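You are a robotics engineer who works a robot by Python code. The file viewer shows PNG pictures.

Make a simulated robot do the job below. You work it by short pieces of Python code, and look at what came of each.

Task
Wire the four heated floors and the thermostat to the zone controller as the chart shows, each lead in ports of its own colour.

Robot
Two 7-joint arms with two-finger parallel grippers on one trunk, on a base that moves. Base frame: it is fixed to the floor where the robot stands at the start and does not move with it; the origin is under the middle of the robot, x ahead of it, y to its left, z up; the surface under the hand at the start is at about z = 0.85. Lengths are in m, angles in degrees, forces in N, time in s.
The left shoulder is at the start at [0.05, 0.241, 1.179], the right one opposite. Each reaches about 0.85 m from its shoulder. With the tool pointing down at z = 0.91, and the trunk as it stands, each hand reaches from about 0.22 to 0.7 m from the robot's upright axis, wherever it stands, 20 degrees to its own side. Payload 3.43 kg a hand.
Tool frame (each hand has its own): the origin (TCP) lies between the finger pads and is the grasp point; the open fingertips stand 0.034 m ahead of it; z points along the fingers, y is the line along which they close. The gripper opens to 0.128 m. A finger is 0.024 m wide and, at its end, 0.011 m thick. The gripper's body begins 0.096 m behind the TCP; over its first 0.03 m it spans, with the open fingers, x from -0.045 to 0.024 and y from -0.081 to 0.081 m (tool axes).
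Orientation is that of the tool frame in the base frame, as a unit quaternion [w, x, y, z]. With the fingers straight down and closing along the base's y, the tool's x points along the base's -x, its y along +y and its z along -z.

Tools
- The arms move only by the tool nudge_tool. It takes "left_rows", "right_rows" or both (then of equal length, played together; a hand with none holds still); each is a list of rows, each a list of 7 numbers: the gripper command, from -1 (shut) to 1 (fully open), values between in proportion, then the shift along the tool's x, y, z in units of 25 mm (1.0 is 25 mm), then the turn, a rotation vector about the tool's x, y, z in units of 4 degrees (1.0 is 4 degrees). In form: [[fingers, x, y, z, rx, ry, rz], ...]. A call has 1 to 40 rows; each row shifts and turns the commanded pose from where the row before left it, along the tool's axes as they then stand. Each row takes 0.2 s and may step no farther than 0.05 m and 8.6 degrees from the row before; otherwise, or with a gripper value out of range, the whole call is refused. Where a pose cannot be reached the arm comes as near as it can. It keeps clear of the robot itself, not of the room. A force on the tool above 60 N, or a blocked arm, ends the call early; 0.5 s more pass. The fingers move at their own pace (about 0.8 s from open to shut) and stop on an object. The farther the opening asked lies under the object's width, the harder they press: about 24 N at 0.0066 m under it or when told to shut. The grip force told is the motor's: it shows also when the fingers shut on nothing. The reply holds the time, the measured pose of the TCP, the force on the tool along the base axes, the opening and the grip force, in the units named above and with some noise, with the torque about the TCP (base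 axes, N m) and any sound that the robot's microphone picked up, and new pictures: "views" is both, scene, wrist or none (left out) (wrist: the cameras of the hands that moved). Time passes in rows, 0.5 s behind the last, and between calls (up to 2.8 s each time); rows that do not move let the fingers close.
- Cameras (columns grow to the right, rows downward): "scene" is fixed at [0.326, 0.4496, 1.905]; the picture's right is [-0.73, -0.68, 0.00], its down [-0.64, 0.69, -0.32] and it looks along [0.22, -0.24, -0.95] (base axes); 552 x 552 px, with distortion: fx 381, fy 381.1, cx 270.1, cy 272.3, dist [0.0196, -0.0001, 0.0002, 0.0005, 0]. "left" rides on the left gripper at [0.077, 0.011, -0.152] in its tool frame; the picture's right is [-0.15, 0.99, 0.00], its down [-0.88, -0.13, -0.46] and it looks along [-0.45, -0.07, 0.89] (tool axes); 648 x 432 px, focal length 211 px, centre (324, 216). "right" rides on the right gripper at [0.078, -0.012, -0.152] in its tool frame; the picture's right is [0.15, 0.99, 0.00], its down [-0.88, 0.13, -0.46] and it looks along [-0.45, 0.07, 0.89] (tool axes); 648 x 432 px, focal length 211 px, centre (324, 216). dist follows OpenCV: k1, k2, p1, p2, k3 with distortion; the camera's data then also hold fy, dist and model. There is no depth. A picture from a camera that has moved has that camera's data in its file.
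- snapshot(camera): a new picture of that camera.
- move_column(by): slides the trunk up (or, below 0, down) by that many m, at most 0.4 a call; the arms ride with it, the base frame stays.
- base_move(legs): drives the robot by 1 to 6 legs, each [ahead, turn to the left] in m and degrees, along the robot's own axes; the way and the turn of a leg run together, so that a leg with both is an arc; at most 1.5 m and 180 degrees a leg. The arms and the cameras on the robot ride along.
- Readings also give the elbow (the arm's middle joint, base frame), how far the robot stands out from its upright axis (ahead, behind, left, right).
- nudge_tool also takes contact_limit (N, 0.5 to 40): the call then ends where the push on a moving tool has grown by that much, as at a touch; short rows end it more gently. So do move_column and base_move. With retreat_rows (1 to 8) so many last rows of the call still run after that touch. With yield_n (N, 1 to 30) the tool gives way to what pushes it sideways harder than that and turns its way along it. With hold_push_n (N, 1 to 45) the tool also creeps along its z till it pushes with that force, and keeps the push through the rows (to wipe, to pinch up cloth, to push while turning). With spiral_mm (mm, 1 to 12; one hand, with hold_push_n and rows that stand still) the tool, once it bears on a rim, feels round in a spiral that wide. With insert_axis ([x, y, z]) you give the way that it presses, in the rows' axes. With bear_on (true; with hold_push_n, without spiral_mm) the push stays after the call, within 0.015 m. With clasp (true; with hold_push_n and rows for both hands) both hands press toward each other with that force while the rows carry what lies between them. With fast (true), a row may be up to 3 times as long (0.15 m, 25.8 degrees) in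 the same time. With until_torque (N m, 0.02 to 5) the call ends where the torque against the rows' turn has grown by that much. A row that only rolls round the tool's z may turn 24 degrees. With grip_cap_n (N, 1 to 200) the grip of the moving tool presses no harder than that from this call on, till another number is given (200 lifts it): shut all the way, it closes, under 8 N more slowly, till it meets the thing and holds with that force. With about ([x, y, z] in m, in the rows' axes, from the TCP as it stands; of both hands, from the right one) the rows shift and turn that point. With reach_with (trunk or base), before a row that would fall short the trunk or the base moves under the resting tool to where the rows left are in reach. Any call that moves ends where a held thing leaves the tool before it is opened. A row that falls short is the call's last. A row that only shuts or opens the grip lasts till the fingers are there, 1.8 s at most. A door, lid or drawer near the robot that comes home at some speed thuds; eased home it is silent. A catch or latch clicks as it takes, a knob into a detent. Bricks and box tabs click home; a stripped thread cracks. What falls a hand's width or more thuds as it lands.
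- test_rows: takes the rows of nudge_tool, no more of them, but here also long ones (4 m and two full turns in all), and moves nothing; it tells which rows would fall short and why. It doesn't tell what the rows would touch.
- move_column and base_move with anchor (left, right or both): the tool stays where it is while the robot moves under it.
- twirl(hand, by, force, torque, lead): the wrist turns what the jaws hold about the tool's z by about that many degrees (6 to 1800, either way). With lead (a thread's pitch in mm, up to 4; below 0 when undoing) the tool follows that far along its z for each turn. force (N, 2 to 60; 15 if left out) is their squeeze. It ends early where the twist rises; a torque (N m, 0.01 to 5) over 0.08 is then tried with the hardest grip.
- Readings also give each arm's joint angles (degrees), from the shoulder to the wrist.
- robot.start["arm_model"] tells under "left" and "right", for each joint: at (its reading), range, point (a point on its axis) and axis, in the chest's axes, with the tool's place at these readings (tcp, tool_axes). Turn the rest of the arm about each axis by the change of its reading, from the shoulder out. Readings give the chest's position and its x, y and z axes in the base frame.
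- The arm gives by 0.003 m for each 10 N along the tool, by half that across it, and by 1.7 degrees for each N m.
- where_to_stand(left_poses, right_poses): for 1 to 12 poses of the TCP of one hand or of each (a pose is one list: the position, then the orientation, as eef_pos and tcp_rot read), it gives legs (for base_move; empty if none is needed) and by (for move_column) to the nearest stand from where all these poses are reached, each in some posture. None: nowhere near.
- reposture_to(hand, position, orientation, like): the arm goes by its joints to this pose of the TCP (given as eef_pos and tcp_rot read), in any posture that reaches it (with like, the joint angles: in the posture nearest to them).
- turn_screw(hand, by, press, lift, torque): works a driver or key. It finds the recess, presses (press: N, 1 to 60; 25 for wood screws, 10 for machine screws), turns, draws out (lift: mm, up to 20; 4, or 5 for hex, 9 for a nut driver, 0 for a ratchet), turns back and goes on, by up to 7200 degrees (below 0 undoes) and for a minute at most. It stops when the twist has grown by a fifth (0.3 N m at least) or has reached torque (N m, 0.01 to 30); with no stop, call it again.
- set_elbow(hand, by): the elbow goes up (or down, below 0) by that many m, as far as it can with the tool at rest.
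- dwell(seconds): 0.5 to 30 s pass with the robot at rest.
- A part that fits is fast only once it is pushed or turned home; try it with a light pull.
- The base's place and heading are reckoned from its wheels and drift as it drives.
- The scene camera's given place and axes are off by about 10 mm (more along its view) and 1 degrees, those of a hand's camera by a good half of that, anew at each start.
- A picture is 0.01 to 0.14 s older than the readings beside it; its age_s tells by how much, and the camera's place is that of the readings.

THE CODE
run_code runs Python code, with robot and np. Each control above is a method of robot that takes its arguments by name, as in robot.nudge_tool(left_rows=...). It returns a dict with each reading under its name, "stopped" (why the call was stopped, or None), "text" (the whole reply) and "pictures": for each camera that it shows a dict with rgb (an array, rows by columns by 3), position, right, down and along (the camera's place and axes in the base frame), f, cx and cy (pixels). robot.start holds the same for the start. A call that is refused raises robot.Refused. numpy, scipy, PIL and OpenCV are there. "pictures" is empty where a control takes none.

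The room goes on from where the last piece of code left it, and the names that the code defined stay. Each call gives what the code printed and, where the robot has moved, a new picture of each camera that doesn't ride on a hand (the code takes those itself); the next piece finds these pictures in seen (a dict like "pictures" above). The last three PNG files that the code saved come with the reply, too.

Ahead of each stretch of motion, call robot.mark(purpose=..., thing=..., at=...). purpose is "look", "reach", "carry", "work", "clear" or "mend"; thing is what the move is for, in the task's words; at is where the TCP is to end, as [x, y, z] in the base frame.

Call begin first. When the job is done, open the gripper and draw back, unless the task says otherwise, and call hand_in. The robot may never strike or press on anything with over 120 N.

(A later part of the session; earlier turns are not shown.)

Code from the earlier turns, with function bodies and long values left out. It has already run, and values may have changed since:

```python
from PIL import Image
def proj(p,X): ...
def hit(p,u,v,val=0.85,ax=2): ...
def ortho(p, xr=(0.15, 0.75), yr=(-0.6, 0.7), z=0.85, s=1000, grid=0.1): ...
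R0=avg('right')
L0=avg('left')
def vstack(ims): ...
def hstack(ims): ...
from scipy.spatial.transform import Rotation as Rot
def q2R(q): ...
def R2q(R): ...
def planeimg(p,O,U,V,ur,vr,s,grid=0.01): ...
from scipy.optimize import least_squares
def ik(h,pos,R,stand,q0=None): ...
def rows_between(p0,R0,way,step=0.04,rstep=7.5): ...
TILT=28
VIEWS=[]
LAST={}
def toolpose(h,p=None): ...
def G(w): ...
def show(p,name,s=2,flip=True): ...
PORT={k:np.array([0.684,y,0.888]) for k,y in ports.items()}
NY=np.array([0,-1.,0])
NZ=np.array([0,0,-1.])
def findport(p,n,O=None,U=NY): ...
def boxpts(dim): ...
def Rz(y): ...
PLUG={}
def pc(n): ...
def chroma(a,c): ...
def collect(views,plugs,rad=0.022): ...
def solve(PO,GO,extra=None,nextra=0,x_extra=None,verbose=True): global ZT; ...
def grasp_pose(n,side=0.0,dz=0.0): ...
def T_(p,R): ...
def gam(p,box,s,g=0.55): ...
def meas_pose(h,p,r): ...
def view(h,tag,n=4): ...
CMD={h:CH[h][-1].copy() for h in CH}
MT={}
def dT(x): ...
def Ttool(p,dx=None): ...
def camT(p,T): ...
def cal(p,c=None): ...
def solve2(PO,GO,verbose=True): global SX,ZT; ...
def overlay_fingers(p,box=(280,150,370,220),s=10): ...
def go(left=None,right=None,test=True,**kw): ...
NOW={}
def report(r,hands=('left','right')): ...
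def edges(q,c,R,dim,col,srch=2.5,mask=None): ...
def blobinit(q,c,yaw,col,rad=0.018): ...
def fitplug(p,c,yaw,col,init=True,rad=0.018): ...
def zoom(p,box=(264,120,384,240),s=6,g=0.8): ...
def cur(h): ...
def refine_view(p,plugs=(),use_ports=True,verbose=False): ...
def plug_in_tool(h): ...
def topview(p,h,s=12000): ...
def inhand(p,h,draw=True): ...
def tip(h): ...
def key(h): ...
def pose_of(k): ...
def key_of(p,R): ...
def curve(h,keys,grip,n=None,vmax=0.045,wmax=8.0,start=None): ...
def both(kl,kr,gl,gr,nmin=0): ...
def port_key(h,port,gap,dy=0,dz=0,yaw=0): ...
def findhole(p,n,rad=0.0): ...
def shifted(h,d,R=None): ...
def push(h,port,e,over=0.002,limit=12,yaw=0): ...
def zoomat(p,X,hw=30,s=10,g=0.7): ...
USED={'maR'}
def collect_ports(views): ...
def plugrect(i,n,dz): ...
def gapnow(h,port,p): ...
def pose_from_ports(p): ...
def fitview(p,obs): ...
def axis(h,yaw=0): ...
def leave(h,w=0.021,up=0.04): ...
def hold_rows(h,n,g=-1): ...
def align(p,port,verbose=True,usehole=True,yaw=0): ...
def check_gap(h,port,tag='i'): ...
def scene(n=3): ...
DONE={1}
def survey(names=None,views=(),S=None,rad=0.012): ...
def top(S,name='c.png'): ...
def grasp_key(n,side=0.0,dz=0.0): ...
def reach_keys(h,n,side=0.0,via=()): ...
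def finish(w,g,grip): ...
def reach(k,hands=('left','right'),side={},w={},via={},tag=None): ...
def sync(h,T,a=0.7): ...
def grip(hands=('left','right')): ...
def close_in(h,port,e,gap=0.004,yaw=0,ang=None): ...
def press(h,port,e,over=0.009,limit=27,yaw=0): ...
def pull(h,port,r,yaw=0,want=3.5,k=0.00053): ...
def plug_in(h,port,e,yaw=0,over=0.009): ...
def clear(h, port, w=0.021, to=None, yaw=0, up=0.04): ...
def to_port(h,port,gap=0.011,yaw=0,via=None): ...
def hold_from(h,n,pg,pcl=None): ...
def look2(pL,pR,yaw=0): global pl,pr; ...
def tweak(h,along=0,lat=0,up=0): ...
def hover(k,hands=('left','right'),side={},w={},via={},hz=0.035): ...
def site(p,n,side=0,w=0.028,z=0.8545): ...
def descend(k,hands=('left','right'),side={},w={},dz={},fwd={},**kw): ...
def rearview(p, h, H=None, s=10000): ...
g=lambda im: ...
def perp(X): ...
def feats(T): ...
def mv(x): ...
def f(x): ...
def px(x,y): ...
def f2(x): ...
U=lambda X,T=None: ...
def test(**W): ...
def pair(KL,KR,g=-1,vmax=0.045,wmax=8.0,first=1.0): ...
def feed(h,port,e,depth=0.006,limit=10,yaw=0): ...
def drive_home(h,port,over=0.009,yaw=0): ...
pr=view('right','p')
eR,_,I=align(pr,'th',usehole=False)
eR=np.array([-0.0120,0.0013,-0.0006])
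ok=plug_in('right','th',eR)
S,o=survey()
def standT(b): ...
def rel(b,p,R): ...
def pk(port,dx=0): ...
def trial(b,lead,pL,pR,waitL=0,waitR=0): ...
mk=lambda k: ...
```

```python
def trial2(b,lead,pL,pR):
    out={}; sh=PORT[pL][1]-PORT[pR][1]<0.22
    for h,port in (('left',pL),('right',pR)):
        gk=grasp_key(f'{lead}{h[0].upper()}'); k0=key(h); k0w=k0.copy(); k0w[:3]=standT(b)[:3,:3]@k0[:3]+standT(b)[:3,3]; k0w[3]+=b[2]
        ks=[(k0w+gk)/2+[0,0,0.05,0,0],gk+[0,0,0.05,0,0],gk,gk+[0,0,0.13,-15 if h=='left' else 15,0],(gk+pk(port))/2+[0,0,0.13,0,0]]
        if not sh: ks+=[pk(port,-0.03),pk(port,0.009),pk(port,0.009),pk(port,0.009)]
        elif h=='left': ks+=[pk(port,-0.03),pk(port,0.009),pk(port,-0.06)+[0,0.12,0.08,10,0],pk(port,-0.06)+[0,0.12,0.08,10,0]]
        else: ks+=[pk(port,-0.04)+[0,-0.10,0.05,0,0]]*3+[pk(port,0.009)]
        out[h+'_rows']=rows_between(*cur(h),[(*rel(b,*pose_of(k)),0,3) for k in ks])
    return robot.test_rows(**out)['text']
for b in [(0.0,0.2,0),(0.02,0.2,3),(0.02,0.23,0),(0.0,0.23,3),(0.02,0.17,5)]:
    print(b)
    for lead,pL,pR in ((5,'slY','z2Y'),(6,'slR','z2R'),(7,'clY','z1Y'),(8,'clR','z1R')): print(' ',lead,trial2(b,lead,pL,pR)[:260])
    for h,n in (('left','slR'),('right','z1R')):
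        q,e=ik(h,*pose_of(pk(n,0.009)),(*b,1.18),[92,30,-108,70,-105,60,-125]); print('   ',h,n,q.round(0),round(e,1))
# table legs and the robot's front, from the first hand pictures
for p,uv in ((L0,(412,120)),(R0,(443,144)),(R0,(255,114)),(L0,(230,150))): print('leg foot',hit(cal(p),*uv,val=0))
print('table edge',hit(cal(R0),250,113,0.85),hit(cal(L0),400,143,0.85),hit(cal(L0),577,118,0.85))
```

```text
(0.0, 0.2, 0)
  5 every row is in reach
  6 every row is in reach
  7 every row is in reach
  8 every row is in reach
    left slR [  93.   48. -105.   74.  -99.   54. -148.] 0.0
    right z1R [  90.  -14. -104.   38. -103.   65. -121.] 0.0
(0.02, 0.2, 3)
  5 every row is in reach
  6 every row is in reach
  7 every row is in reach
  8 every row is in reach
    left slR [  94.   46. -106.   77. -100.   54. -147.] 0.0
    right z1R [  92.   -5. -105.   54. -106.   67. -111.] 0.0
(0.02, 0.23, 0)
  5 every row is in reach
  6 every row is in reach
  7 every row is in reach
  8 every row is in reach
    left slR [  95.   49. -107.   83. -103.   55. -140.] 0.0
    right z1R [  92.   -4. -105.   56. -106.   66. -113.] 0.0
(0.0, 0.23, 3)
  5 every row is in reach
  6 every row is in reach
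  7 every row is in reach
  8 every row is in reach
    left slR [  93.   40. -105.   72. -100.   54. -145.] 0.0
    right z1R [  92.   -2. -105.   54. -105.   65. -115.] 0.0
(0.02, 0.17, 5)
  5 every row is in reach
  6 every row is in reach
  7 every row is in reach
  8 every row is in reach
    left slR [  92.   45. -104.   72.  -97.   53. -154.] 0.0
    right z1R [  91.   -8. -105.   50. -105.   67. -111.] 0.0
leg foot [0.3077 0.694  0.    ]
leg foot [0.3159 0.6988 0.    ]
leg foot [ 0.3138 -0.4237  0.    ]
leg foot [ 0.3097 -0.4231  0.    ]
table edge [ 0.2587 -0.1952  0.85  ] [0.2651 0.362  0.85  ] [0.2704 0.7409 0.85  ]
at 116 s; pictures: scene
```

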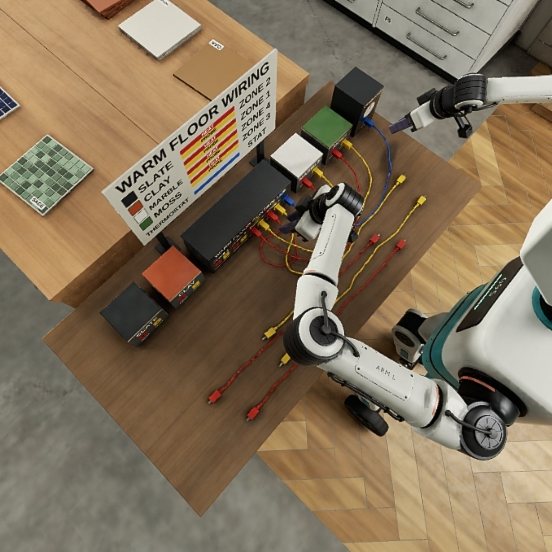

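```python
robot.mark(purpose='reach',thing="yellow lead for SLATE PROBE",at=[0.445,0.30,0.887])
w=pair([[0.52,0.10,0.99,32]],[[0.49,-0.36,1.0,-32]],g=G(0.028),first=0); go(**w)
r=robot.base_move(legs=[[0,83],[0.19,0],[0,-78]]); report(r); print(r['robot x, y, heading'])
for h in CMD: CMD[h]=NOW[h].copy()
pl=view('left','b'); pr=view('right','b'); show(pl,'b.png'); show(pr,'c.png')
```

```text
rows 3 plug spacing [0.446 0.45  0.456 0.461]
t 117.0 stopped: None chest [0.0001, -0.0001, 1.1818]
  left [0.5081 0.0917 1.0194] -cmd [ 1.7  0.2 -0.6] [32.16 28.35  0.18] F [-0.2, 0.3, -1.4] w 0.0281 g 0.1 q [110, 18, -104, 100, -99, 90, -67]
  right [ 0.475  -0.3522  1.0299] -cmd [-1.4 -0.6 -0.1] [-32.11  28.     0.08] F [-0.4, 0.2, -0.4] w 0.028 g 0.0 q [122, 65, -116, 120, -105, 84, -94]
t 125.5 stopped: None chest [0.025, 0.1841, 1.1816]
  left [0.5251 0.3127 1.0206] -cmd [ 18.7 221.2   0.5] [36.28 27.96  0.05] F [-1.1, 0.3, -0.6] w 0.0281 g 0.0 q [110, 18, -104, 100, -99, 90, -67]
  right [ 0.525  -0.1342  1.0307] -cmd [ 48.5 217.4   0.7] [-27.87  27.85   0.04] F [0.4, -0.6, 0.5] w 0.028 g 0.2 q [122, 65, -116, 120, -105, 84, -95]
[0.025, 0.1831, 4.2]
at 125 s; pictures: scene, b.png, c.png
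```

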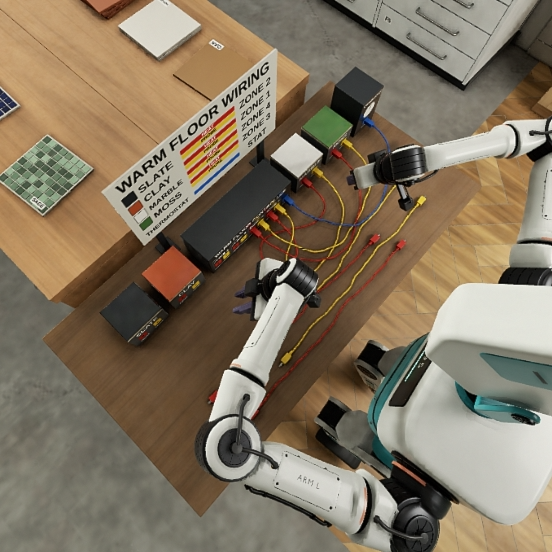

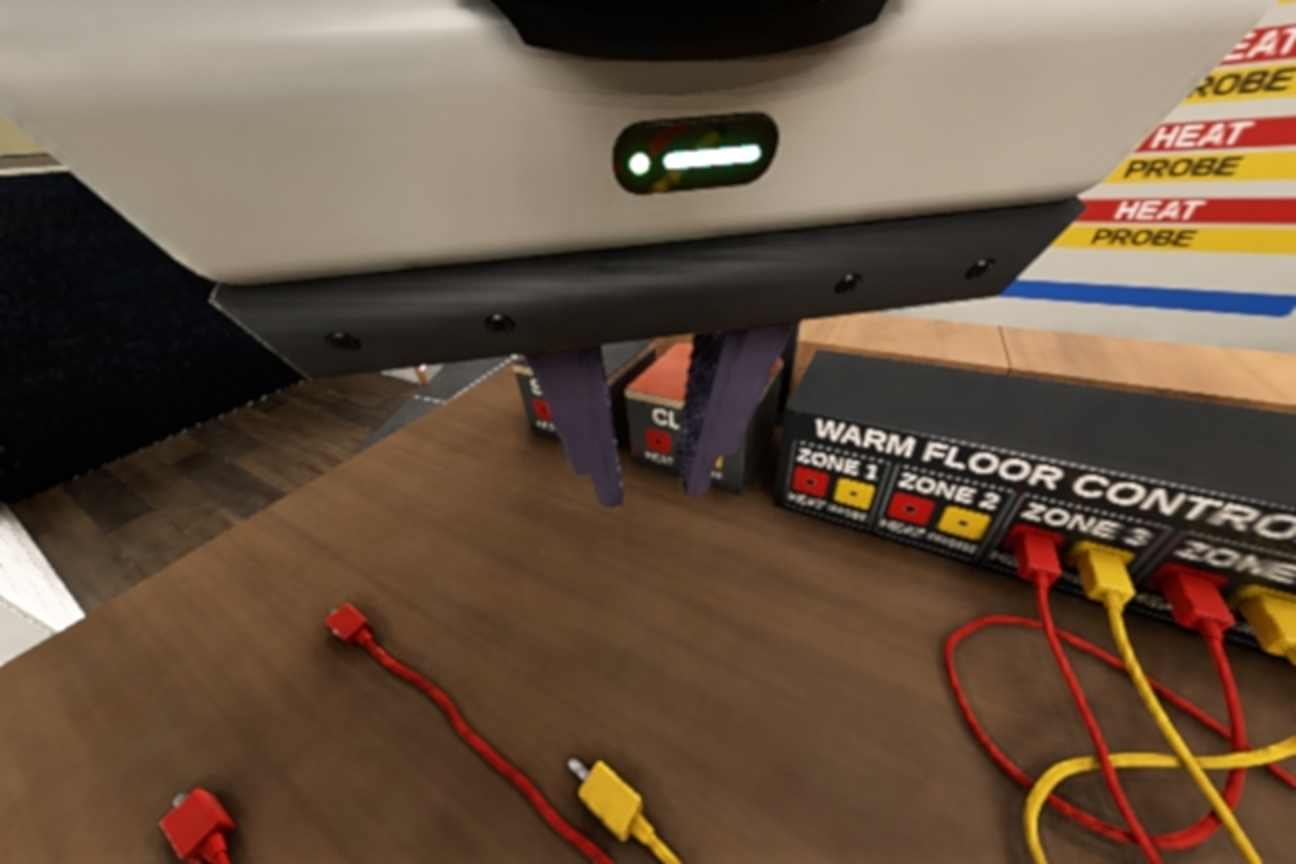

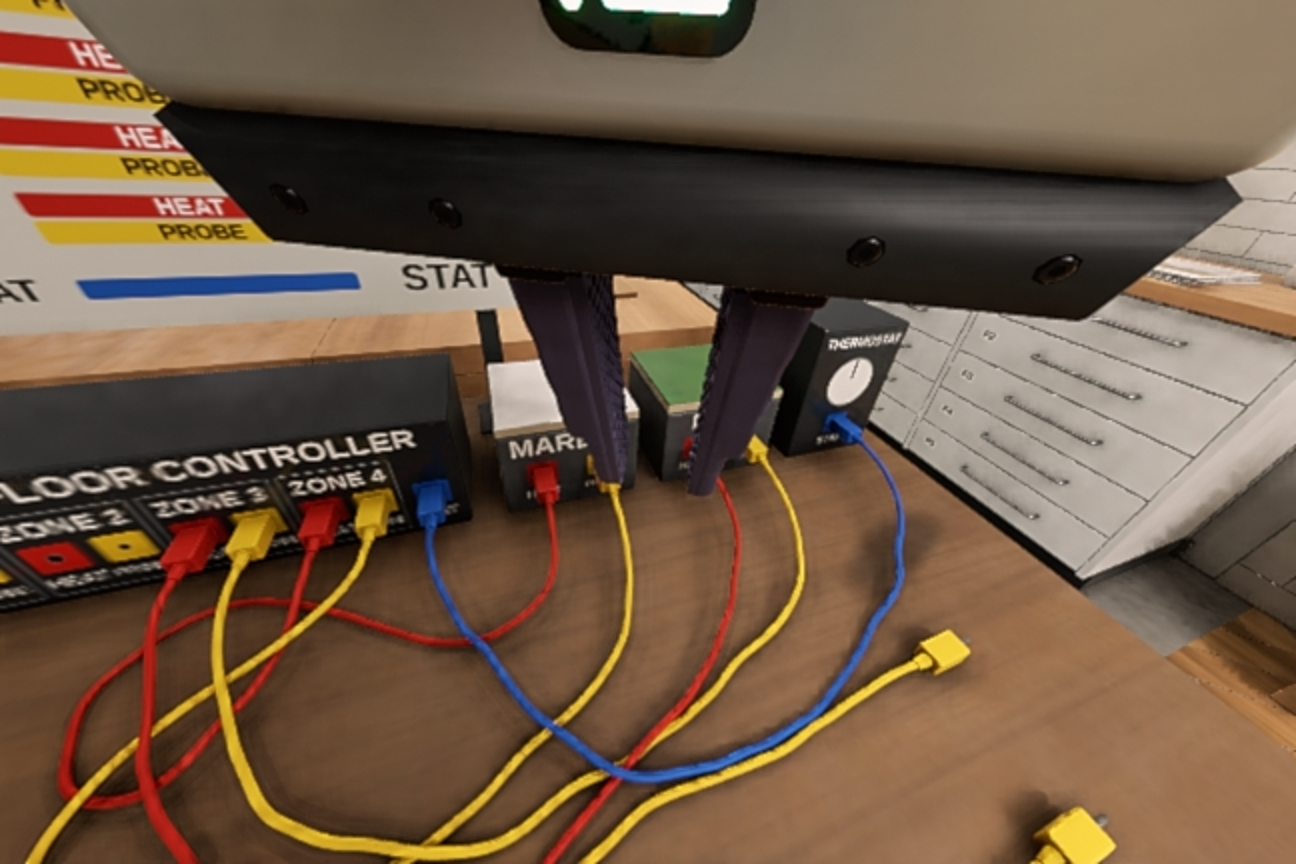

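```python
DODO=np.eye(4)
def meas_pose(h,p,r):
    t,R=toolpose(h,p); R2=q2R(r[h+'_tcp_rot'])
    T=T_((t+np.array(r[h+'_eef_pos']))/2,Rot.from_matrix([R,R2]).mean().as_matrix())
    return DODO@T if r['t']>120 else T
def planar(x): c=T_(np.array([0.55,0.15,0]),np.eye(3)); return c@T_(np.array([x[0],x[1],x[3]])/1000,Rz(x[2]))@np.linalg.inv(c)
def relocate(views,plugs):
    global DODO
    obs=[]
    for j,p in enumerate(views):
        p.pop('Tm',None); p['dx']=np.zeros(6)
        for n in PORT:
            if n in USED: continue
            d=findport(p,n)
            if d is not None and abs(d['size'][0]-24.3)<2 and abs(d['size'][1]-23.3)<2.4 and np.abs(d['hoff']).max()<1.1: obs.append((j,n,PORT[n],d['huv'],0.15 if d['con']>0.45 else 0.25))
        for n in plugs:
            d=fitplug(p,pc(n),PLUG[n]['yaw'],PLUG[n]['col'],rad=0.016)
            if d is not None and d['cov']>0.55 and d['rms']<0.7: obs.append((j,n,pc(n),proj(cal(p),d['c']),0.7))
    def f(x):
        Q=[camT(p,planar(x)@Ttool(p,x[4+6*j:10+6*j])@MT[p['hand']]) for j,p in enumerate(views)]
        return np.concatenate([(proj(Q[j],X)-uv)/s for j,n,X,uv,s in obs]+[x[4:]/np.tile([.45,.45,.45,1,1,1],len(views)),[x[3]/0.2]])
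    s=least_squares(f,np.zeros(4+6*len(views)),loss='soft_l1',f_scale=2); D=planar(s.x)
    print([(j,n) for j,n,*_ in obs]); print('drift',s.x[:4].round(2),'res',s.fun[:2*len(obs)].round(1))
    DODO=D@DODO
    for h in CMD: CMD[h]=D@CMD[h]
    for j,p in enumerate(views): p.pop('Tm',None); p['dx']=s.x[4+6*j:10+6*j]
for it in range(2): relocate([pl,pr],['6L','8L','7R','5R'])
S,o=survey(None,[pl,pr]); top(S)
```

```text
[(0, 'z1R'), (0, 'z1Y'), (0, 'z2R'), (0, 'z2Y'), (0, '8L'), (1, 'z2R'), (1, 'z2Y'), (1, '5R')]
drift [-1.31 10.34  0.7  -0.2 ] res [-0.3  0.2 -0.3  0.   0.1 -0.2  0.4 -0.6 -1.4 -0.4 -0.3 -0.2  0.5  0.1  1.3 -0.2]
[(0, 'clR'), (0, 'z1R'), (0, 'z1Y'), (0, 'z2R'), (0, 'z2Y'), (0, '8L'), (1, 'z2R'), (1, 'z2Y'), (1, '5R')]
drift [ 0.02  0.03 -0.01 -0.15] res [ 0.1  0.6 -0.3  0.1 -0.3 -0.1  0.1 -0.3  0.4 -0.6 -1.4 -0.4 -0.3 -0.2  0.5  0.1  1.1 -0.1]
5L | scene - | left [-1.6 -0.7] -8deg rms 0.26 cov 0.71 | right -
5R | scene - | left - | right [-0.2 -1.2] -2deg rms 0.29 cov 0.68
6L | scene [ 1.4 13.7] 1deg rms 0.62 cov 0.49 | left [-0.2  0.6] 0deg rms 0.71 cov 0.71 | right -
6R | scene [0.9 0.5] -2deg rms 0.29 cov 0.66 | left - | right -
7L | scene [0.2 0.3] -0deg rms 0.20 cov 0.67 | left - | right -
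7R | scene [ 0.2 -0.3] -1deg rms 0.28 cov 0.66 | left - | right -
8L | scene - | left [-0.4  1.3] 1deg rms 0.46 cov 0.58 | right -
8R | scene [0.6 1.7] -0deg rms 0.24 cov 0.65 | left - | right -
at 125 s; pictures: c.png
```

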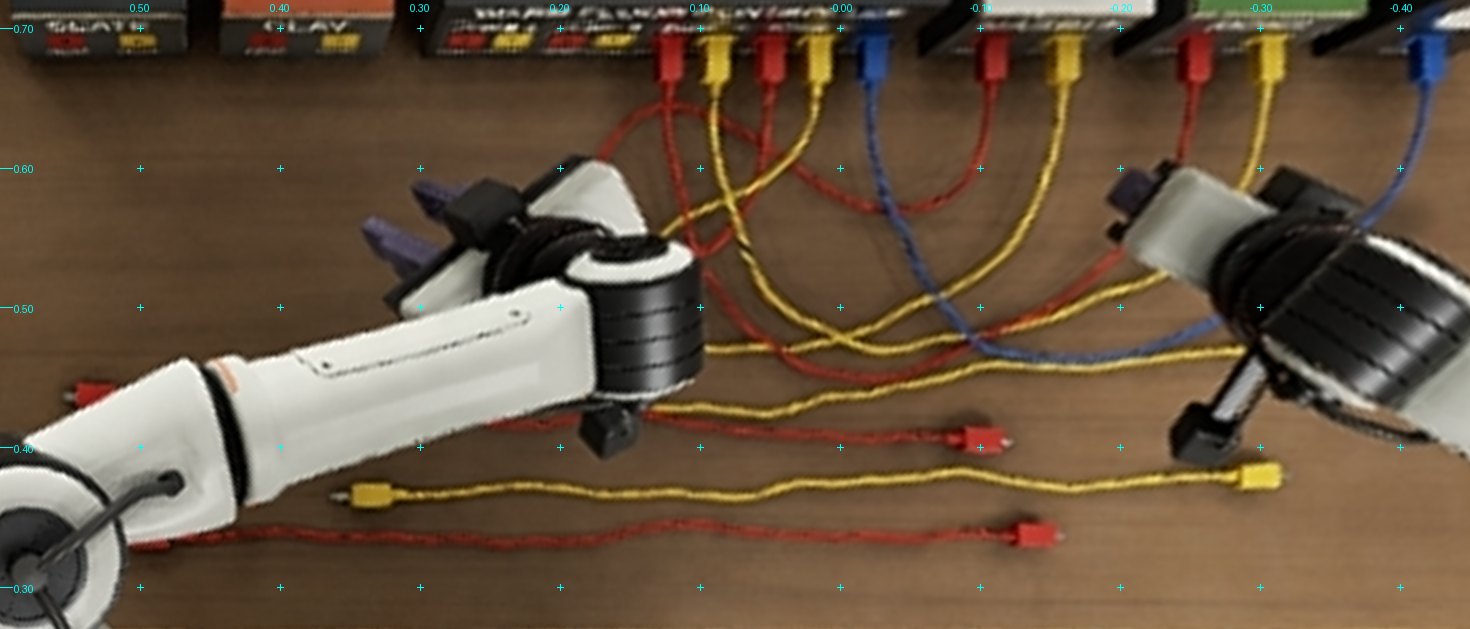

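```python
for h in CMD: CMD[h][2,3]-=DODO[2,3]
DODO[2,3]=0
PLUG['5L']['xy']+=[-0.0016,-0.0007]; PLUG['5L']['yaw']=85; PLUG['5R']['xy']+=[-0.0002,-0.0011]; PLUG['5R']['yaw']=-88.7
sync('left',Ttool(pl),0.8); sync('right',Ttool(pr),0.8)
hover(5,w={'left':0.022})
```

```text
t 128.5 stopped: None chest [0.0247, 0.1842, 1.1824]
  left [0.4417 0.2967 0.9205] -cmd [ 0.  -1.6 -1.2] [84.99 28.1  -0.11] F [-0.2, 0.2, 0.1] w 0.0217 g 0.0 q [101, 4, -112, 91, -86, 96, -15]
  right [ 0.4695 -0.2993  0.9218] -cmd [ 0.2 -0.2  0.1] [-88.94  27.94  -0.19] F [0.5, 0.1, 0.3] w 0.028 g 0.1 q [110, 74, -123, 105, -112, 91, -55]
5L | scene - | left [-0.9 -0.8] 1deg rms 0.43 cov 0.68
5R | scene [ 0.4 -1.8] 2deg rms 0.28 cov 0.57 | right [-1.2  0.9] 1deg rms 0.39 cov 0.72
at 128 s; pictures: scene, a.png
```

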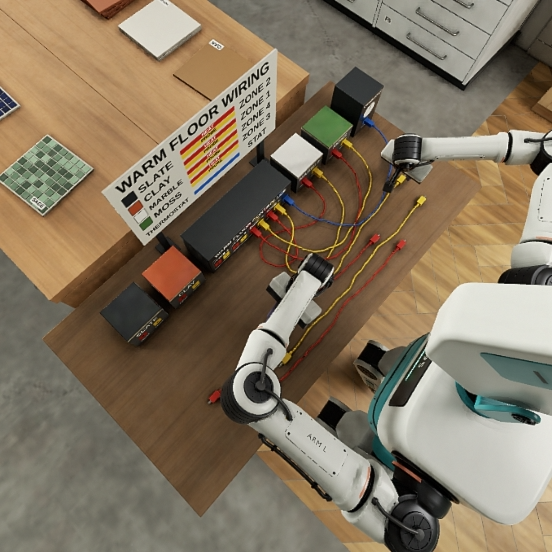

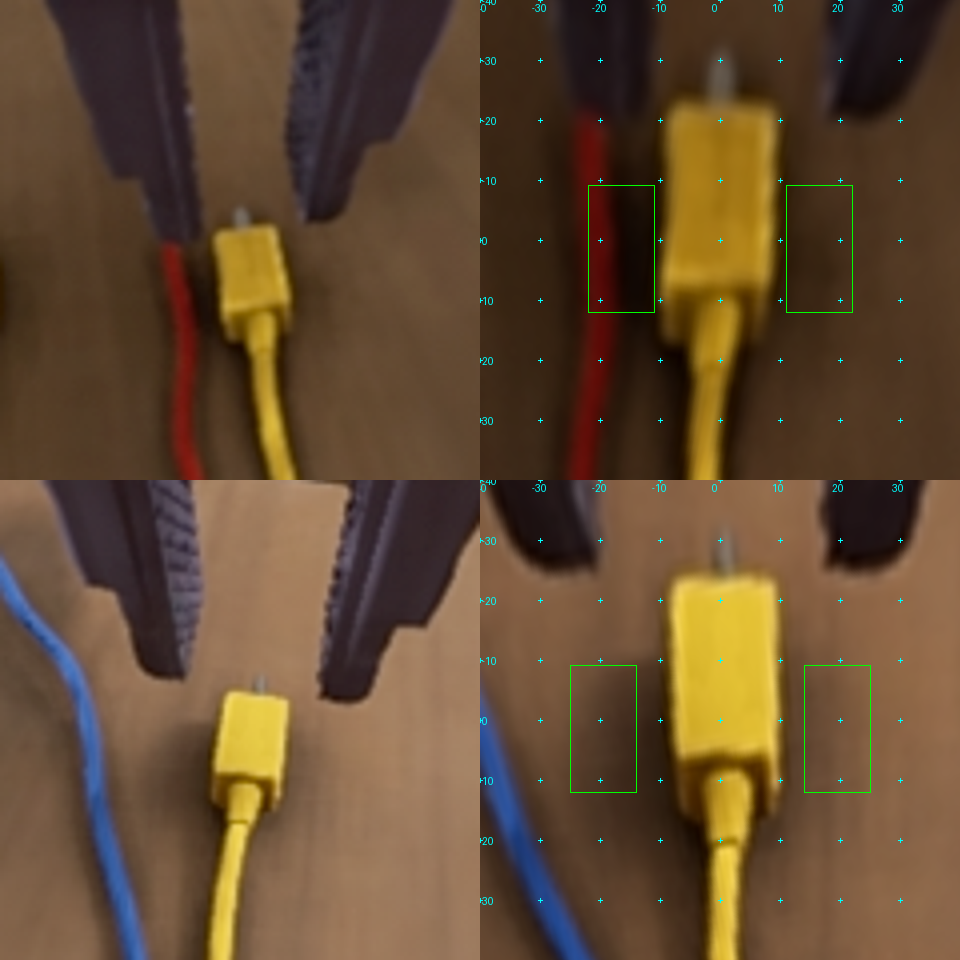

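```python
PLUG['5L']['xy']+=[-0.0004,-0.0004]; PLUG['5R']['xy']+=[-0.001,0.0006]
descend(5,w={'left':0.022},dz={'left':0.0005},contact_limit=8)
a=Image.open('a.png').copy()
if not LAST['r']['stopped']:
    grip(); vstack([a,Image.open('a.png')]).save('a.png')
```

```text
t 130.3 stopped: None chest [0.0246, 0.184, 1.1827]
  left [0.4406 0.2987 0.8887] -cmd [-0.7  0.8  1.5] [85.01 28.13 -0.06] F [0.7, 0.1, 2.7] w 0.0217 g 0.1 q [98, 2, -115, 90, -88, 93, -14]
  right [ 0.4674 -0.298   0.8862] -cmd [-0.9  0.5 -0.6] [-88.52  28.26   0.22] F [0.4, 0.2, 0.2] w 0.028 g 0.1 q [104, 73, -123, 104, -114, 87, -52]
left 5L seen-model (array([-0.3, -0.9,  0. ]), 0.33, 0.68) in tool [-1.01 -0.56 33.79] tilt 28.14
right 5R seen-model (array([-0.5,  0.8,  0. ]), 0.33, 0.57) in tool [-2.79  0.55 32.15] tilt 28.26
t 131.1 stopped: None chest [0.0245, 0.1841, 1.1826]
  left [0.4403 0.2987 0.8886] -cmd [-1.   0.8  1.4] [85.05 28.27  0.13] F [0.3, -0.2, 2.8] w 0.0155 g 24.2 q [98, 2, -115, 90, -88, 93, -14]
  right [ 0.4672 -0.298   0.8862] -cmd [-1.1  0.5 -0.6] [-88.49  28.21   0.18] F [-0.6, -0.4, -0.1] w 0.0149 g 23.6 q [104, 73, -123, 104, -114, 87, -52]
at 131 s; pictures: scene, a.png
```

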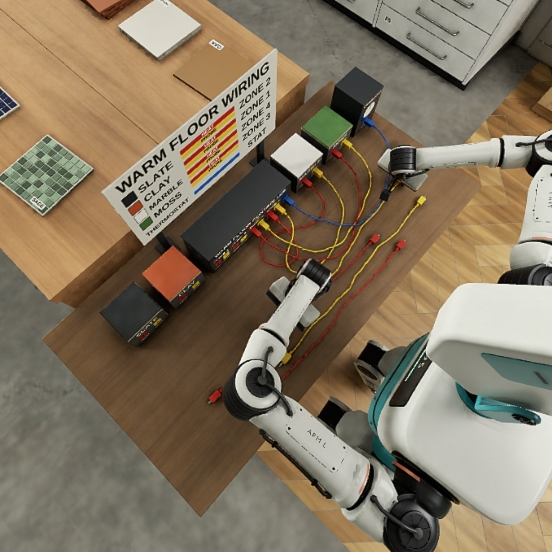

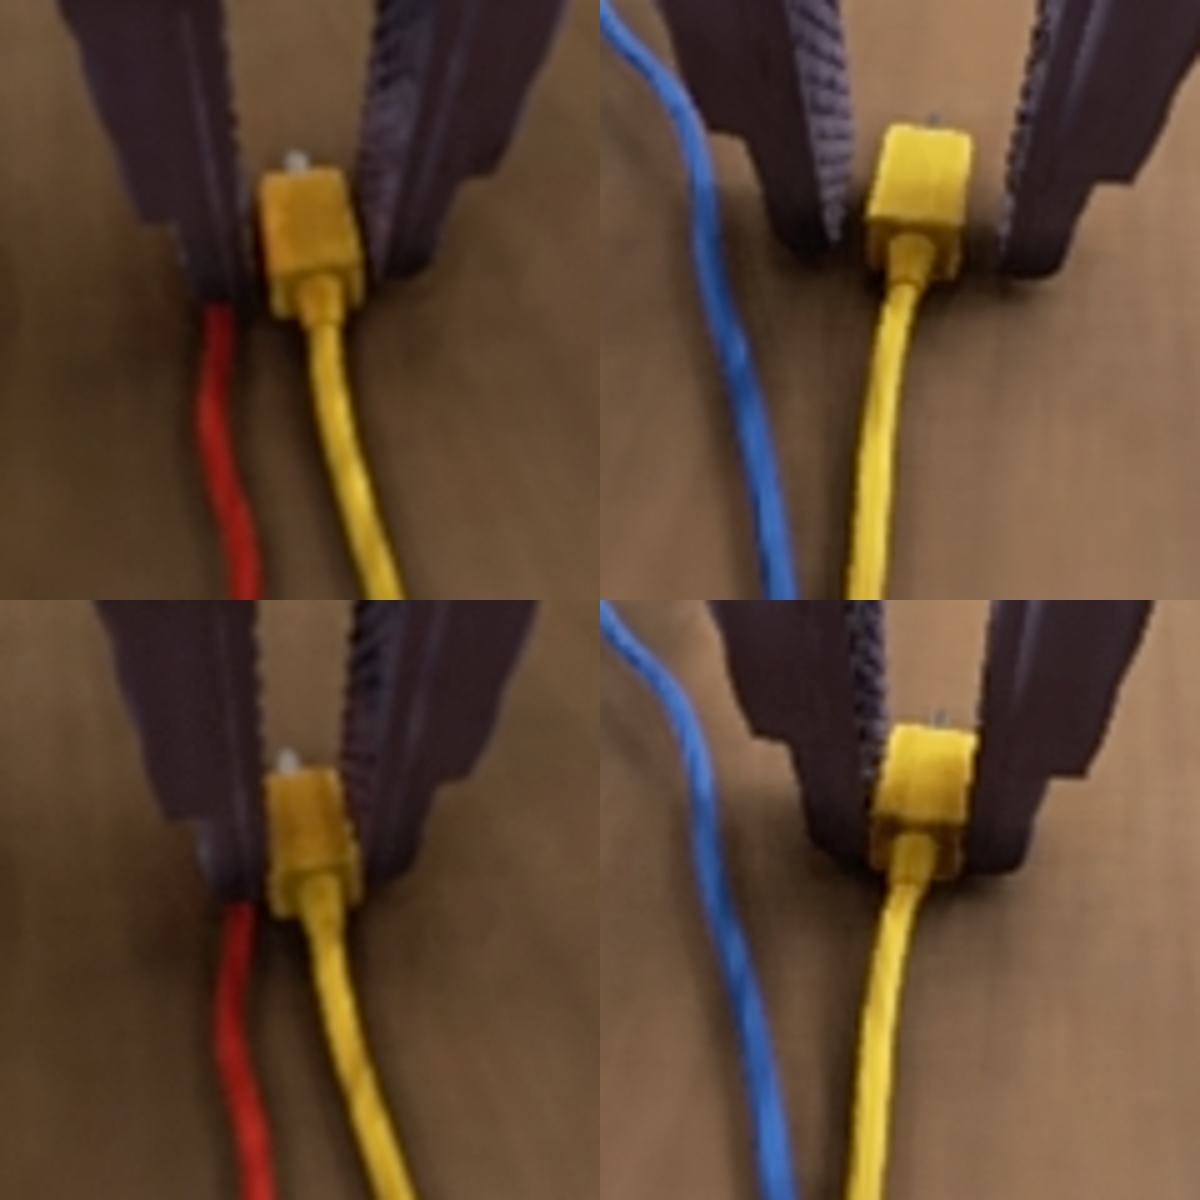

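```python
kl=port_key('left','slY',0.012); kr=port_key('right','z2Y',0.012)
robot.mark(purpose='carry',thing='yellow lead to SLATE PROBE and ZONE 2 PROBE',at=pose_of(kl)[0].round(3).tolist())
w=pair([[0.442,0.311,0.884,85],[0.462,0.365,0.985,70],[0.535,0.47,1.0,42],[0.605,0.498,0.945,12],kl+[-0.012,0,0.016,1,0],kl],
       [[0.467,-0.292,0.884,-87],[0.468,-0.195,0.985,-72],[0.53,-0.03,1.005,-44],[0.598,0.13,0.96,-13],kr+[-0.014,-0.002,0.024,-1,0],kr])
go(**w)
eL,eR=look2('slY','z2Y')
```

```text
rows 18 plug spacing [0.629 0.62  0.609 0.595 0.584 0.573 0.561 0.549 0.539 0.525 0.501 0.47  0.436 0.404 0.376 0.352 0.334 0.329 0.328]
t 133.1 stopped: stopped in row 8 (right hand): the held thing left the tool; the commanded pose is now the measured one chest [0.0246, 0.1838, 1.1826]
  >> stopped in row 8 (right hand): the held thing left the tool; the commanded pose is now the measured one
  left [0.4605 0.3566 1.0153] -cmd [-163.  -142.8   94.3] [69.07 27.53 -0.23] F [0.5, 0.1, -0.4] w 0.0148 g 23.9 q [112, 18, -108, 103, -87, 98, -35]
  right [ 0.4646 -0.1713  1.0184] -cmd [-158.4 -342.5  100.5] [-70.63  28.18   0.06] F [0.6, -0.3, -0.1] w 0.0 g 19.0 q [114, 66, -109, 120, -103, 105, -54]
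left slY seen ['clR', 'clY', 'z1R', 'z1Y', 'z2R'] hole off [ 0.    0.31 -1.3 ] dx [ 0.44  0.   -0.64  0.59 -1.15  1.96] 
  pin-hole mm [-202.98 -103.08   94.29] yaw,pitch,roll [68.96  0.   -0.58]
right z2Y seen [] hole off [0. 0. 0.] dx [0. 0. 0. 0. 0. 0.] 
  pin-hole mm [-199.77 -384.44  100.4 ] yaw,pitch,roll [-70.63  -0.03   0.1 ]
at 133 s; pictures: scene, a.png, b.png, c.png
```

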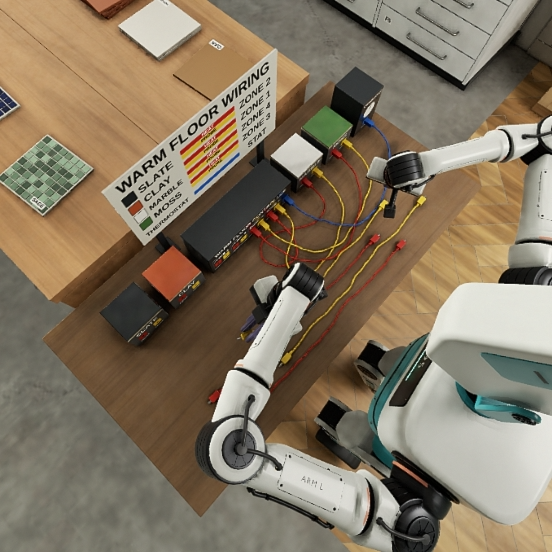

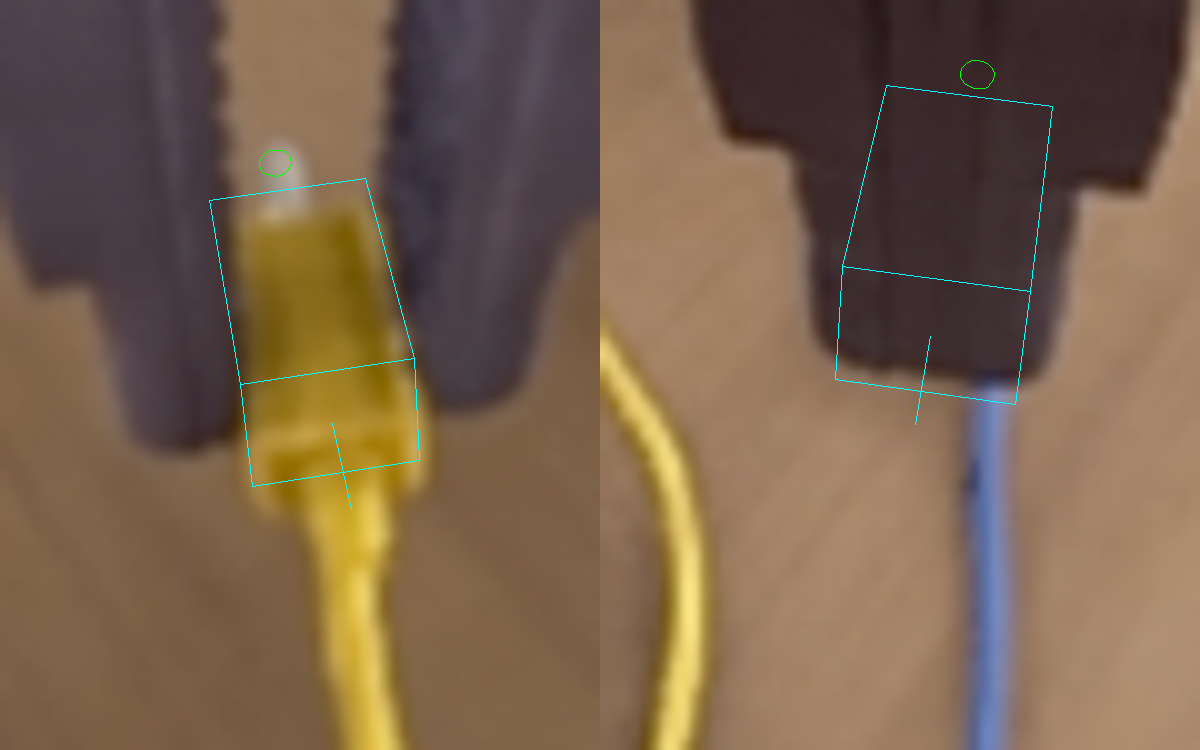

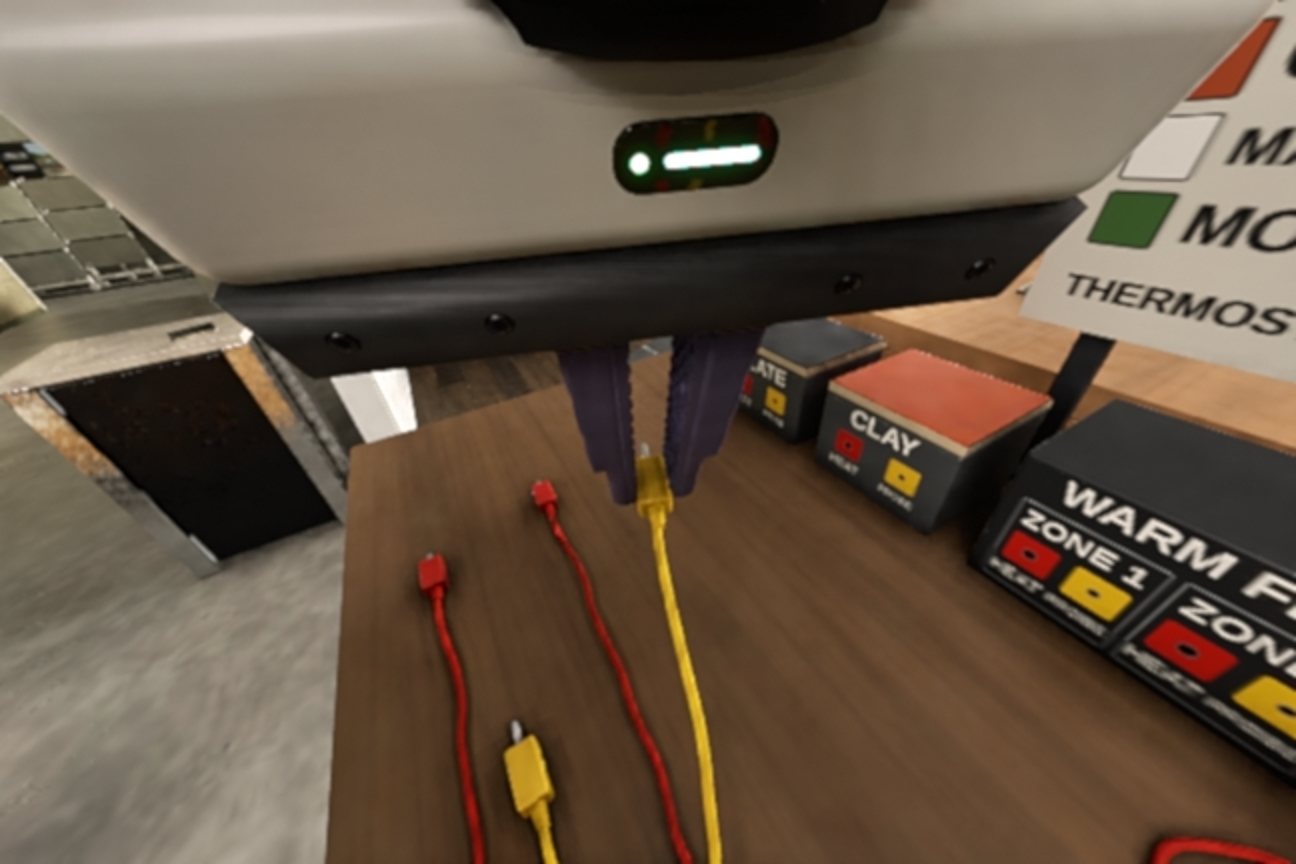

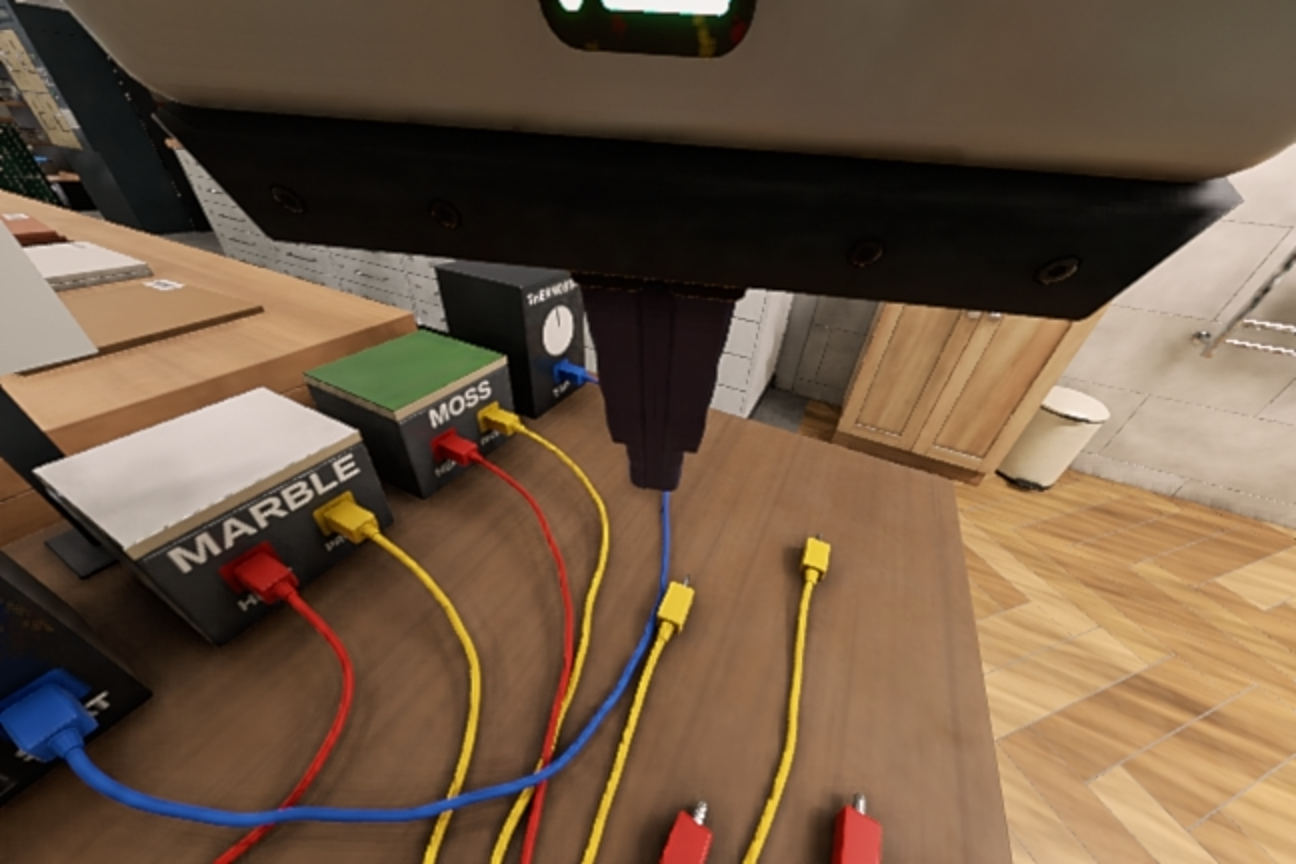

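```python
print(LAST['r']['text'])
for h in CMD: CMD[h]=NOW[h].copy()
S2=scene(6); A=ortho(cal(S),(0.30,0.70),(-0.42,0.42),z=0.854,s=1700); B=ortho(cal(S2),(0.30,0.70),(-0.42,0.42),z=0.854,s=1700); vstack([A,B]).save('a.png')
ortho(cal(pr),(0.36,0.56),(-0.33,-0.08),z=0.853,s=4500,grid=0.02).save('b.png')
ortho(cal(VIEWS[[i for i,p in enumerate(VIEWS) if p['tag']=='b'][1]]),(0.40,0.56),(-0.35,0.1),z=0.853,s=3200,grid=0.02).save('c.png')
```

```text
t: 133.1
left_eef_pos: [0.4643, 0.346, 1.0157]
left_tcp_rot: [0.199, -0.546, 0.803, 0.133]
left_force: [0.5, 0.1, -0.4]
left_ft_torque: [-0.01, -0.02, 0.04]
left_gripper_width: 0.0148
left_grip_force: 23.9
left_joint angles: [112.4, 17.6, -107.5, 103.0, -87.2, 98.4, -35.2]
left_elbow: [0.3321, 0.5252, 1.2924]
right_eef_pos: [0.4618, -0.1812, 1.018]
right_tcp_rot: [0.198, 0.566, 0.788, -0.141]
right_force: [0.6, -0.3, -0.1]
right_ft_torque: [-0.02, -0.01, -0.01]
right_gripper_width: 0.0
right_grip_force: 19.0
right_joint angles: [113.9, 65.7, -109.3, 120.5, -102.8, 104.6, -54.0]
right_elbow: [0.2477, -0.3187, 1.2355]
left joints allow a turn about the tool's z of: [130.0, -210.0]
right joints allow a turn about the tool's z of: [230.0, -120.0]
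trunk travel left (down, up): [-0.354, 0.047]
robot x, y, heading: [0.025, 0.1828, 4.2]
stands out: [0.498, 0.28, 0.376, 0.583]
chest position: [0.0246, 0.1838, 1.1826]
chest axes: [[0.9974, 0.0716, 0.0001], [-0.0716, 0.9974, 0.0001], [-0.0001, -0.0001, 1.0]]
stopped in row 8 (right hand): the held thing left the tool; the commanded pose is now the measured one
at 133 s; pictures: a.png, b.png, c.png
```

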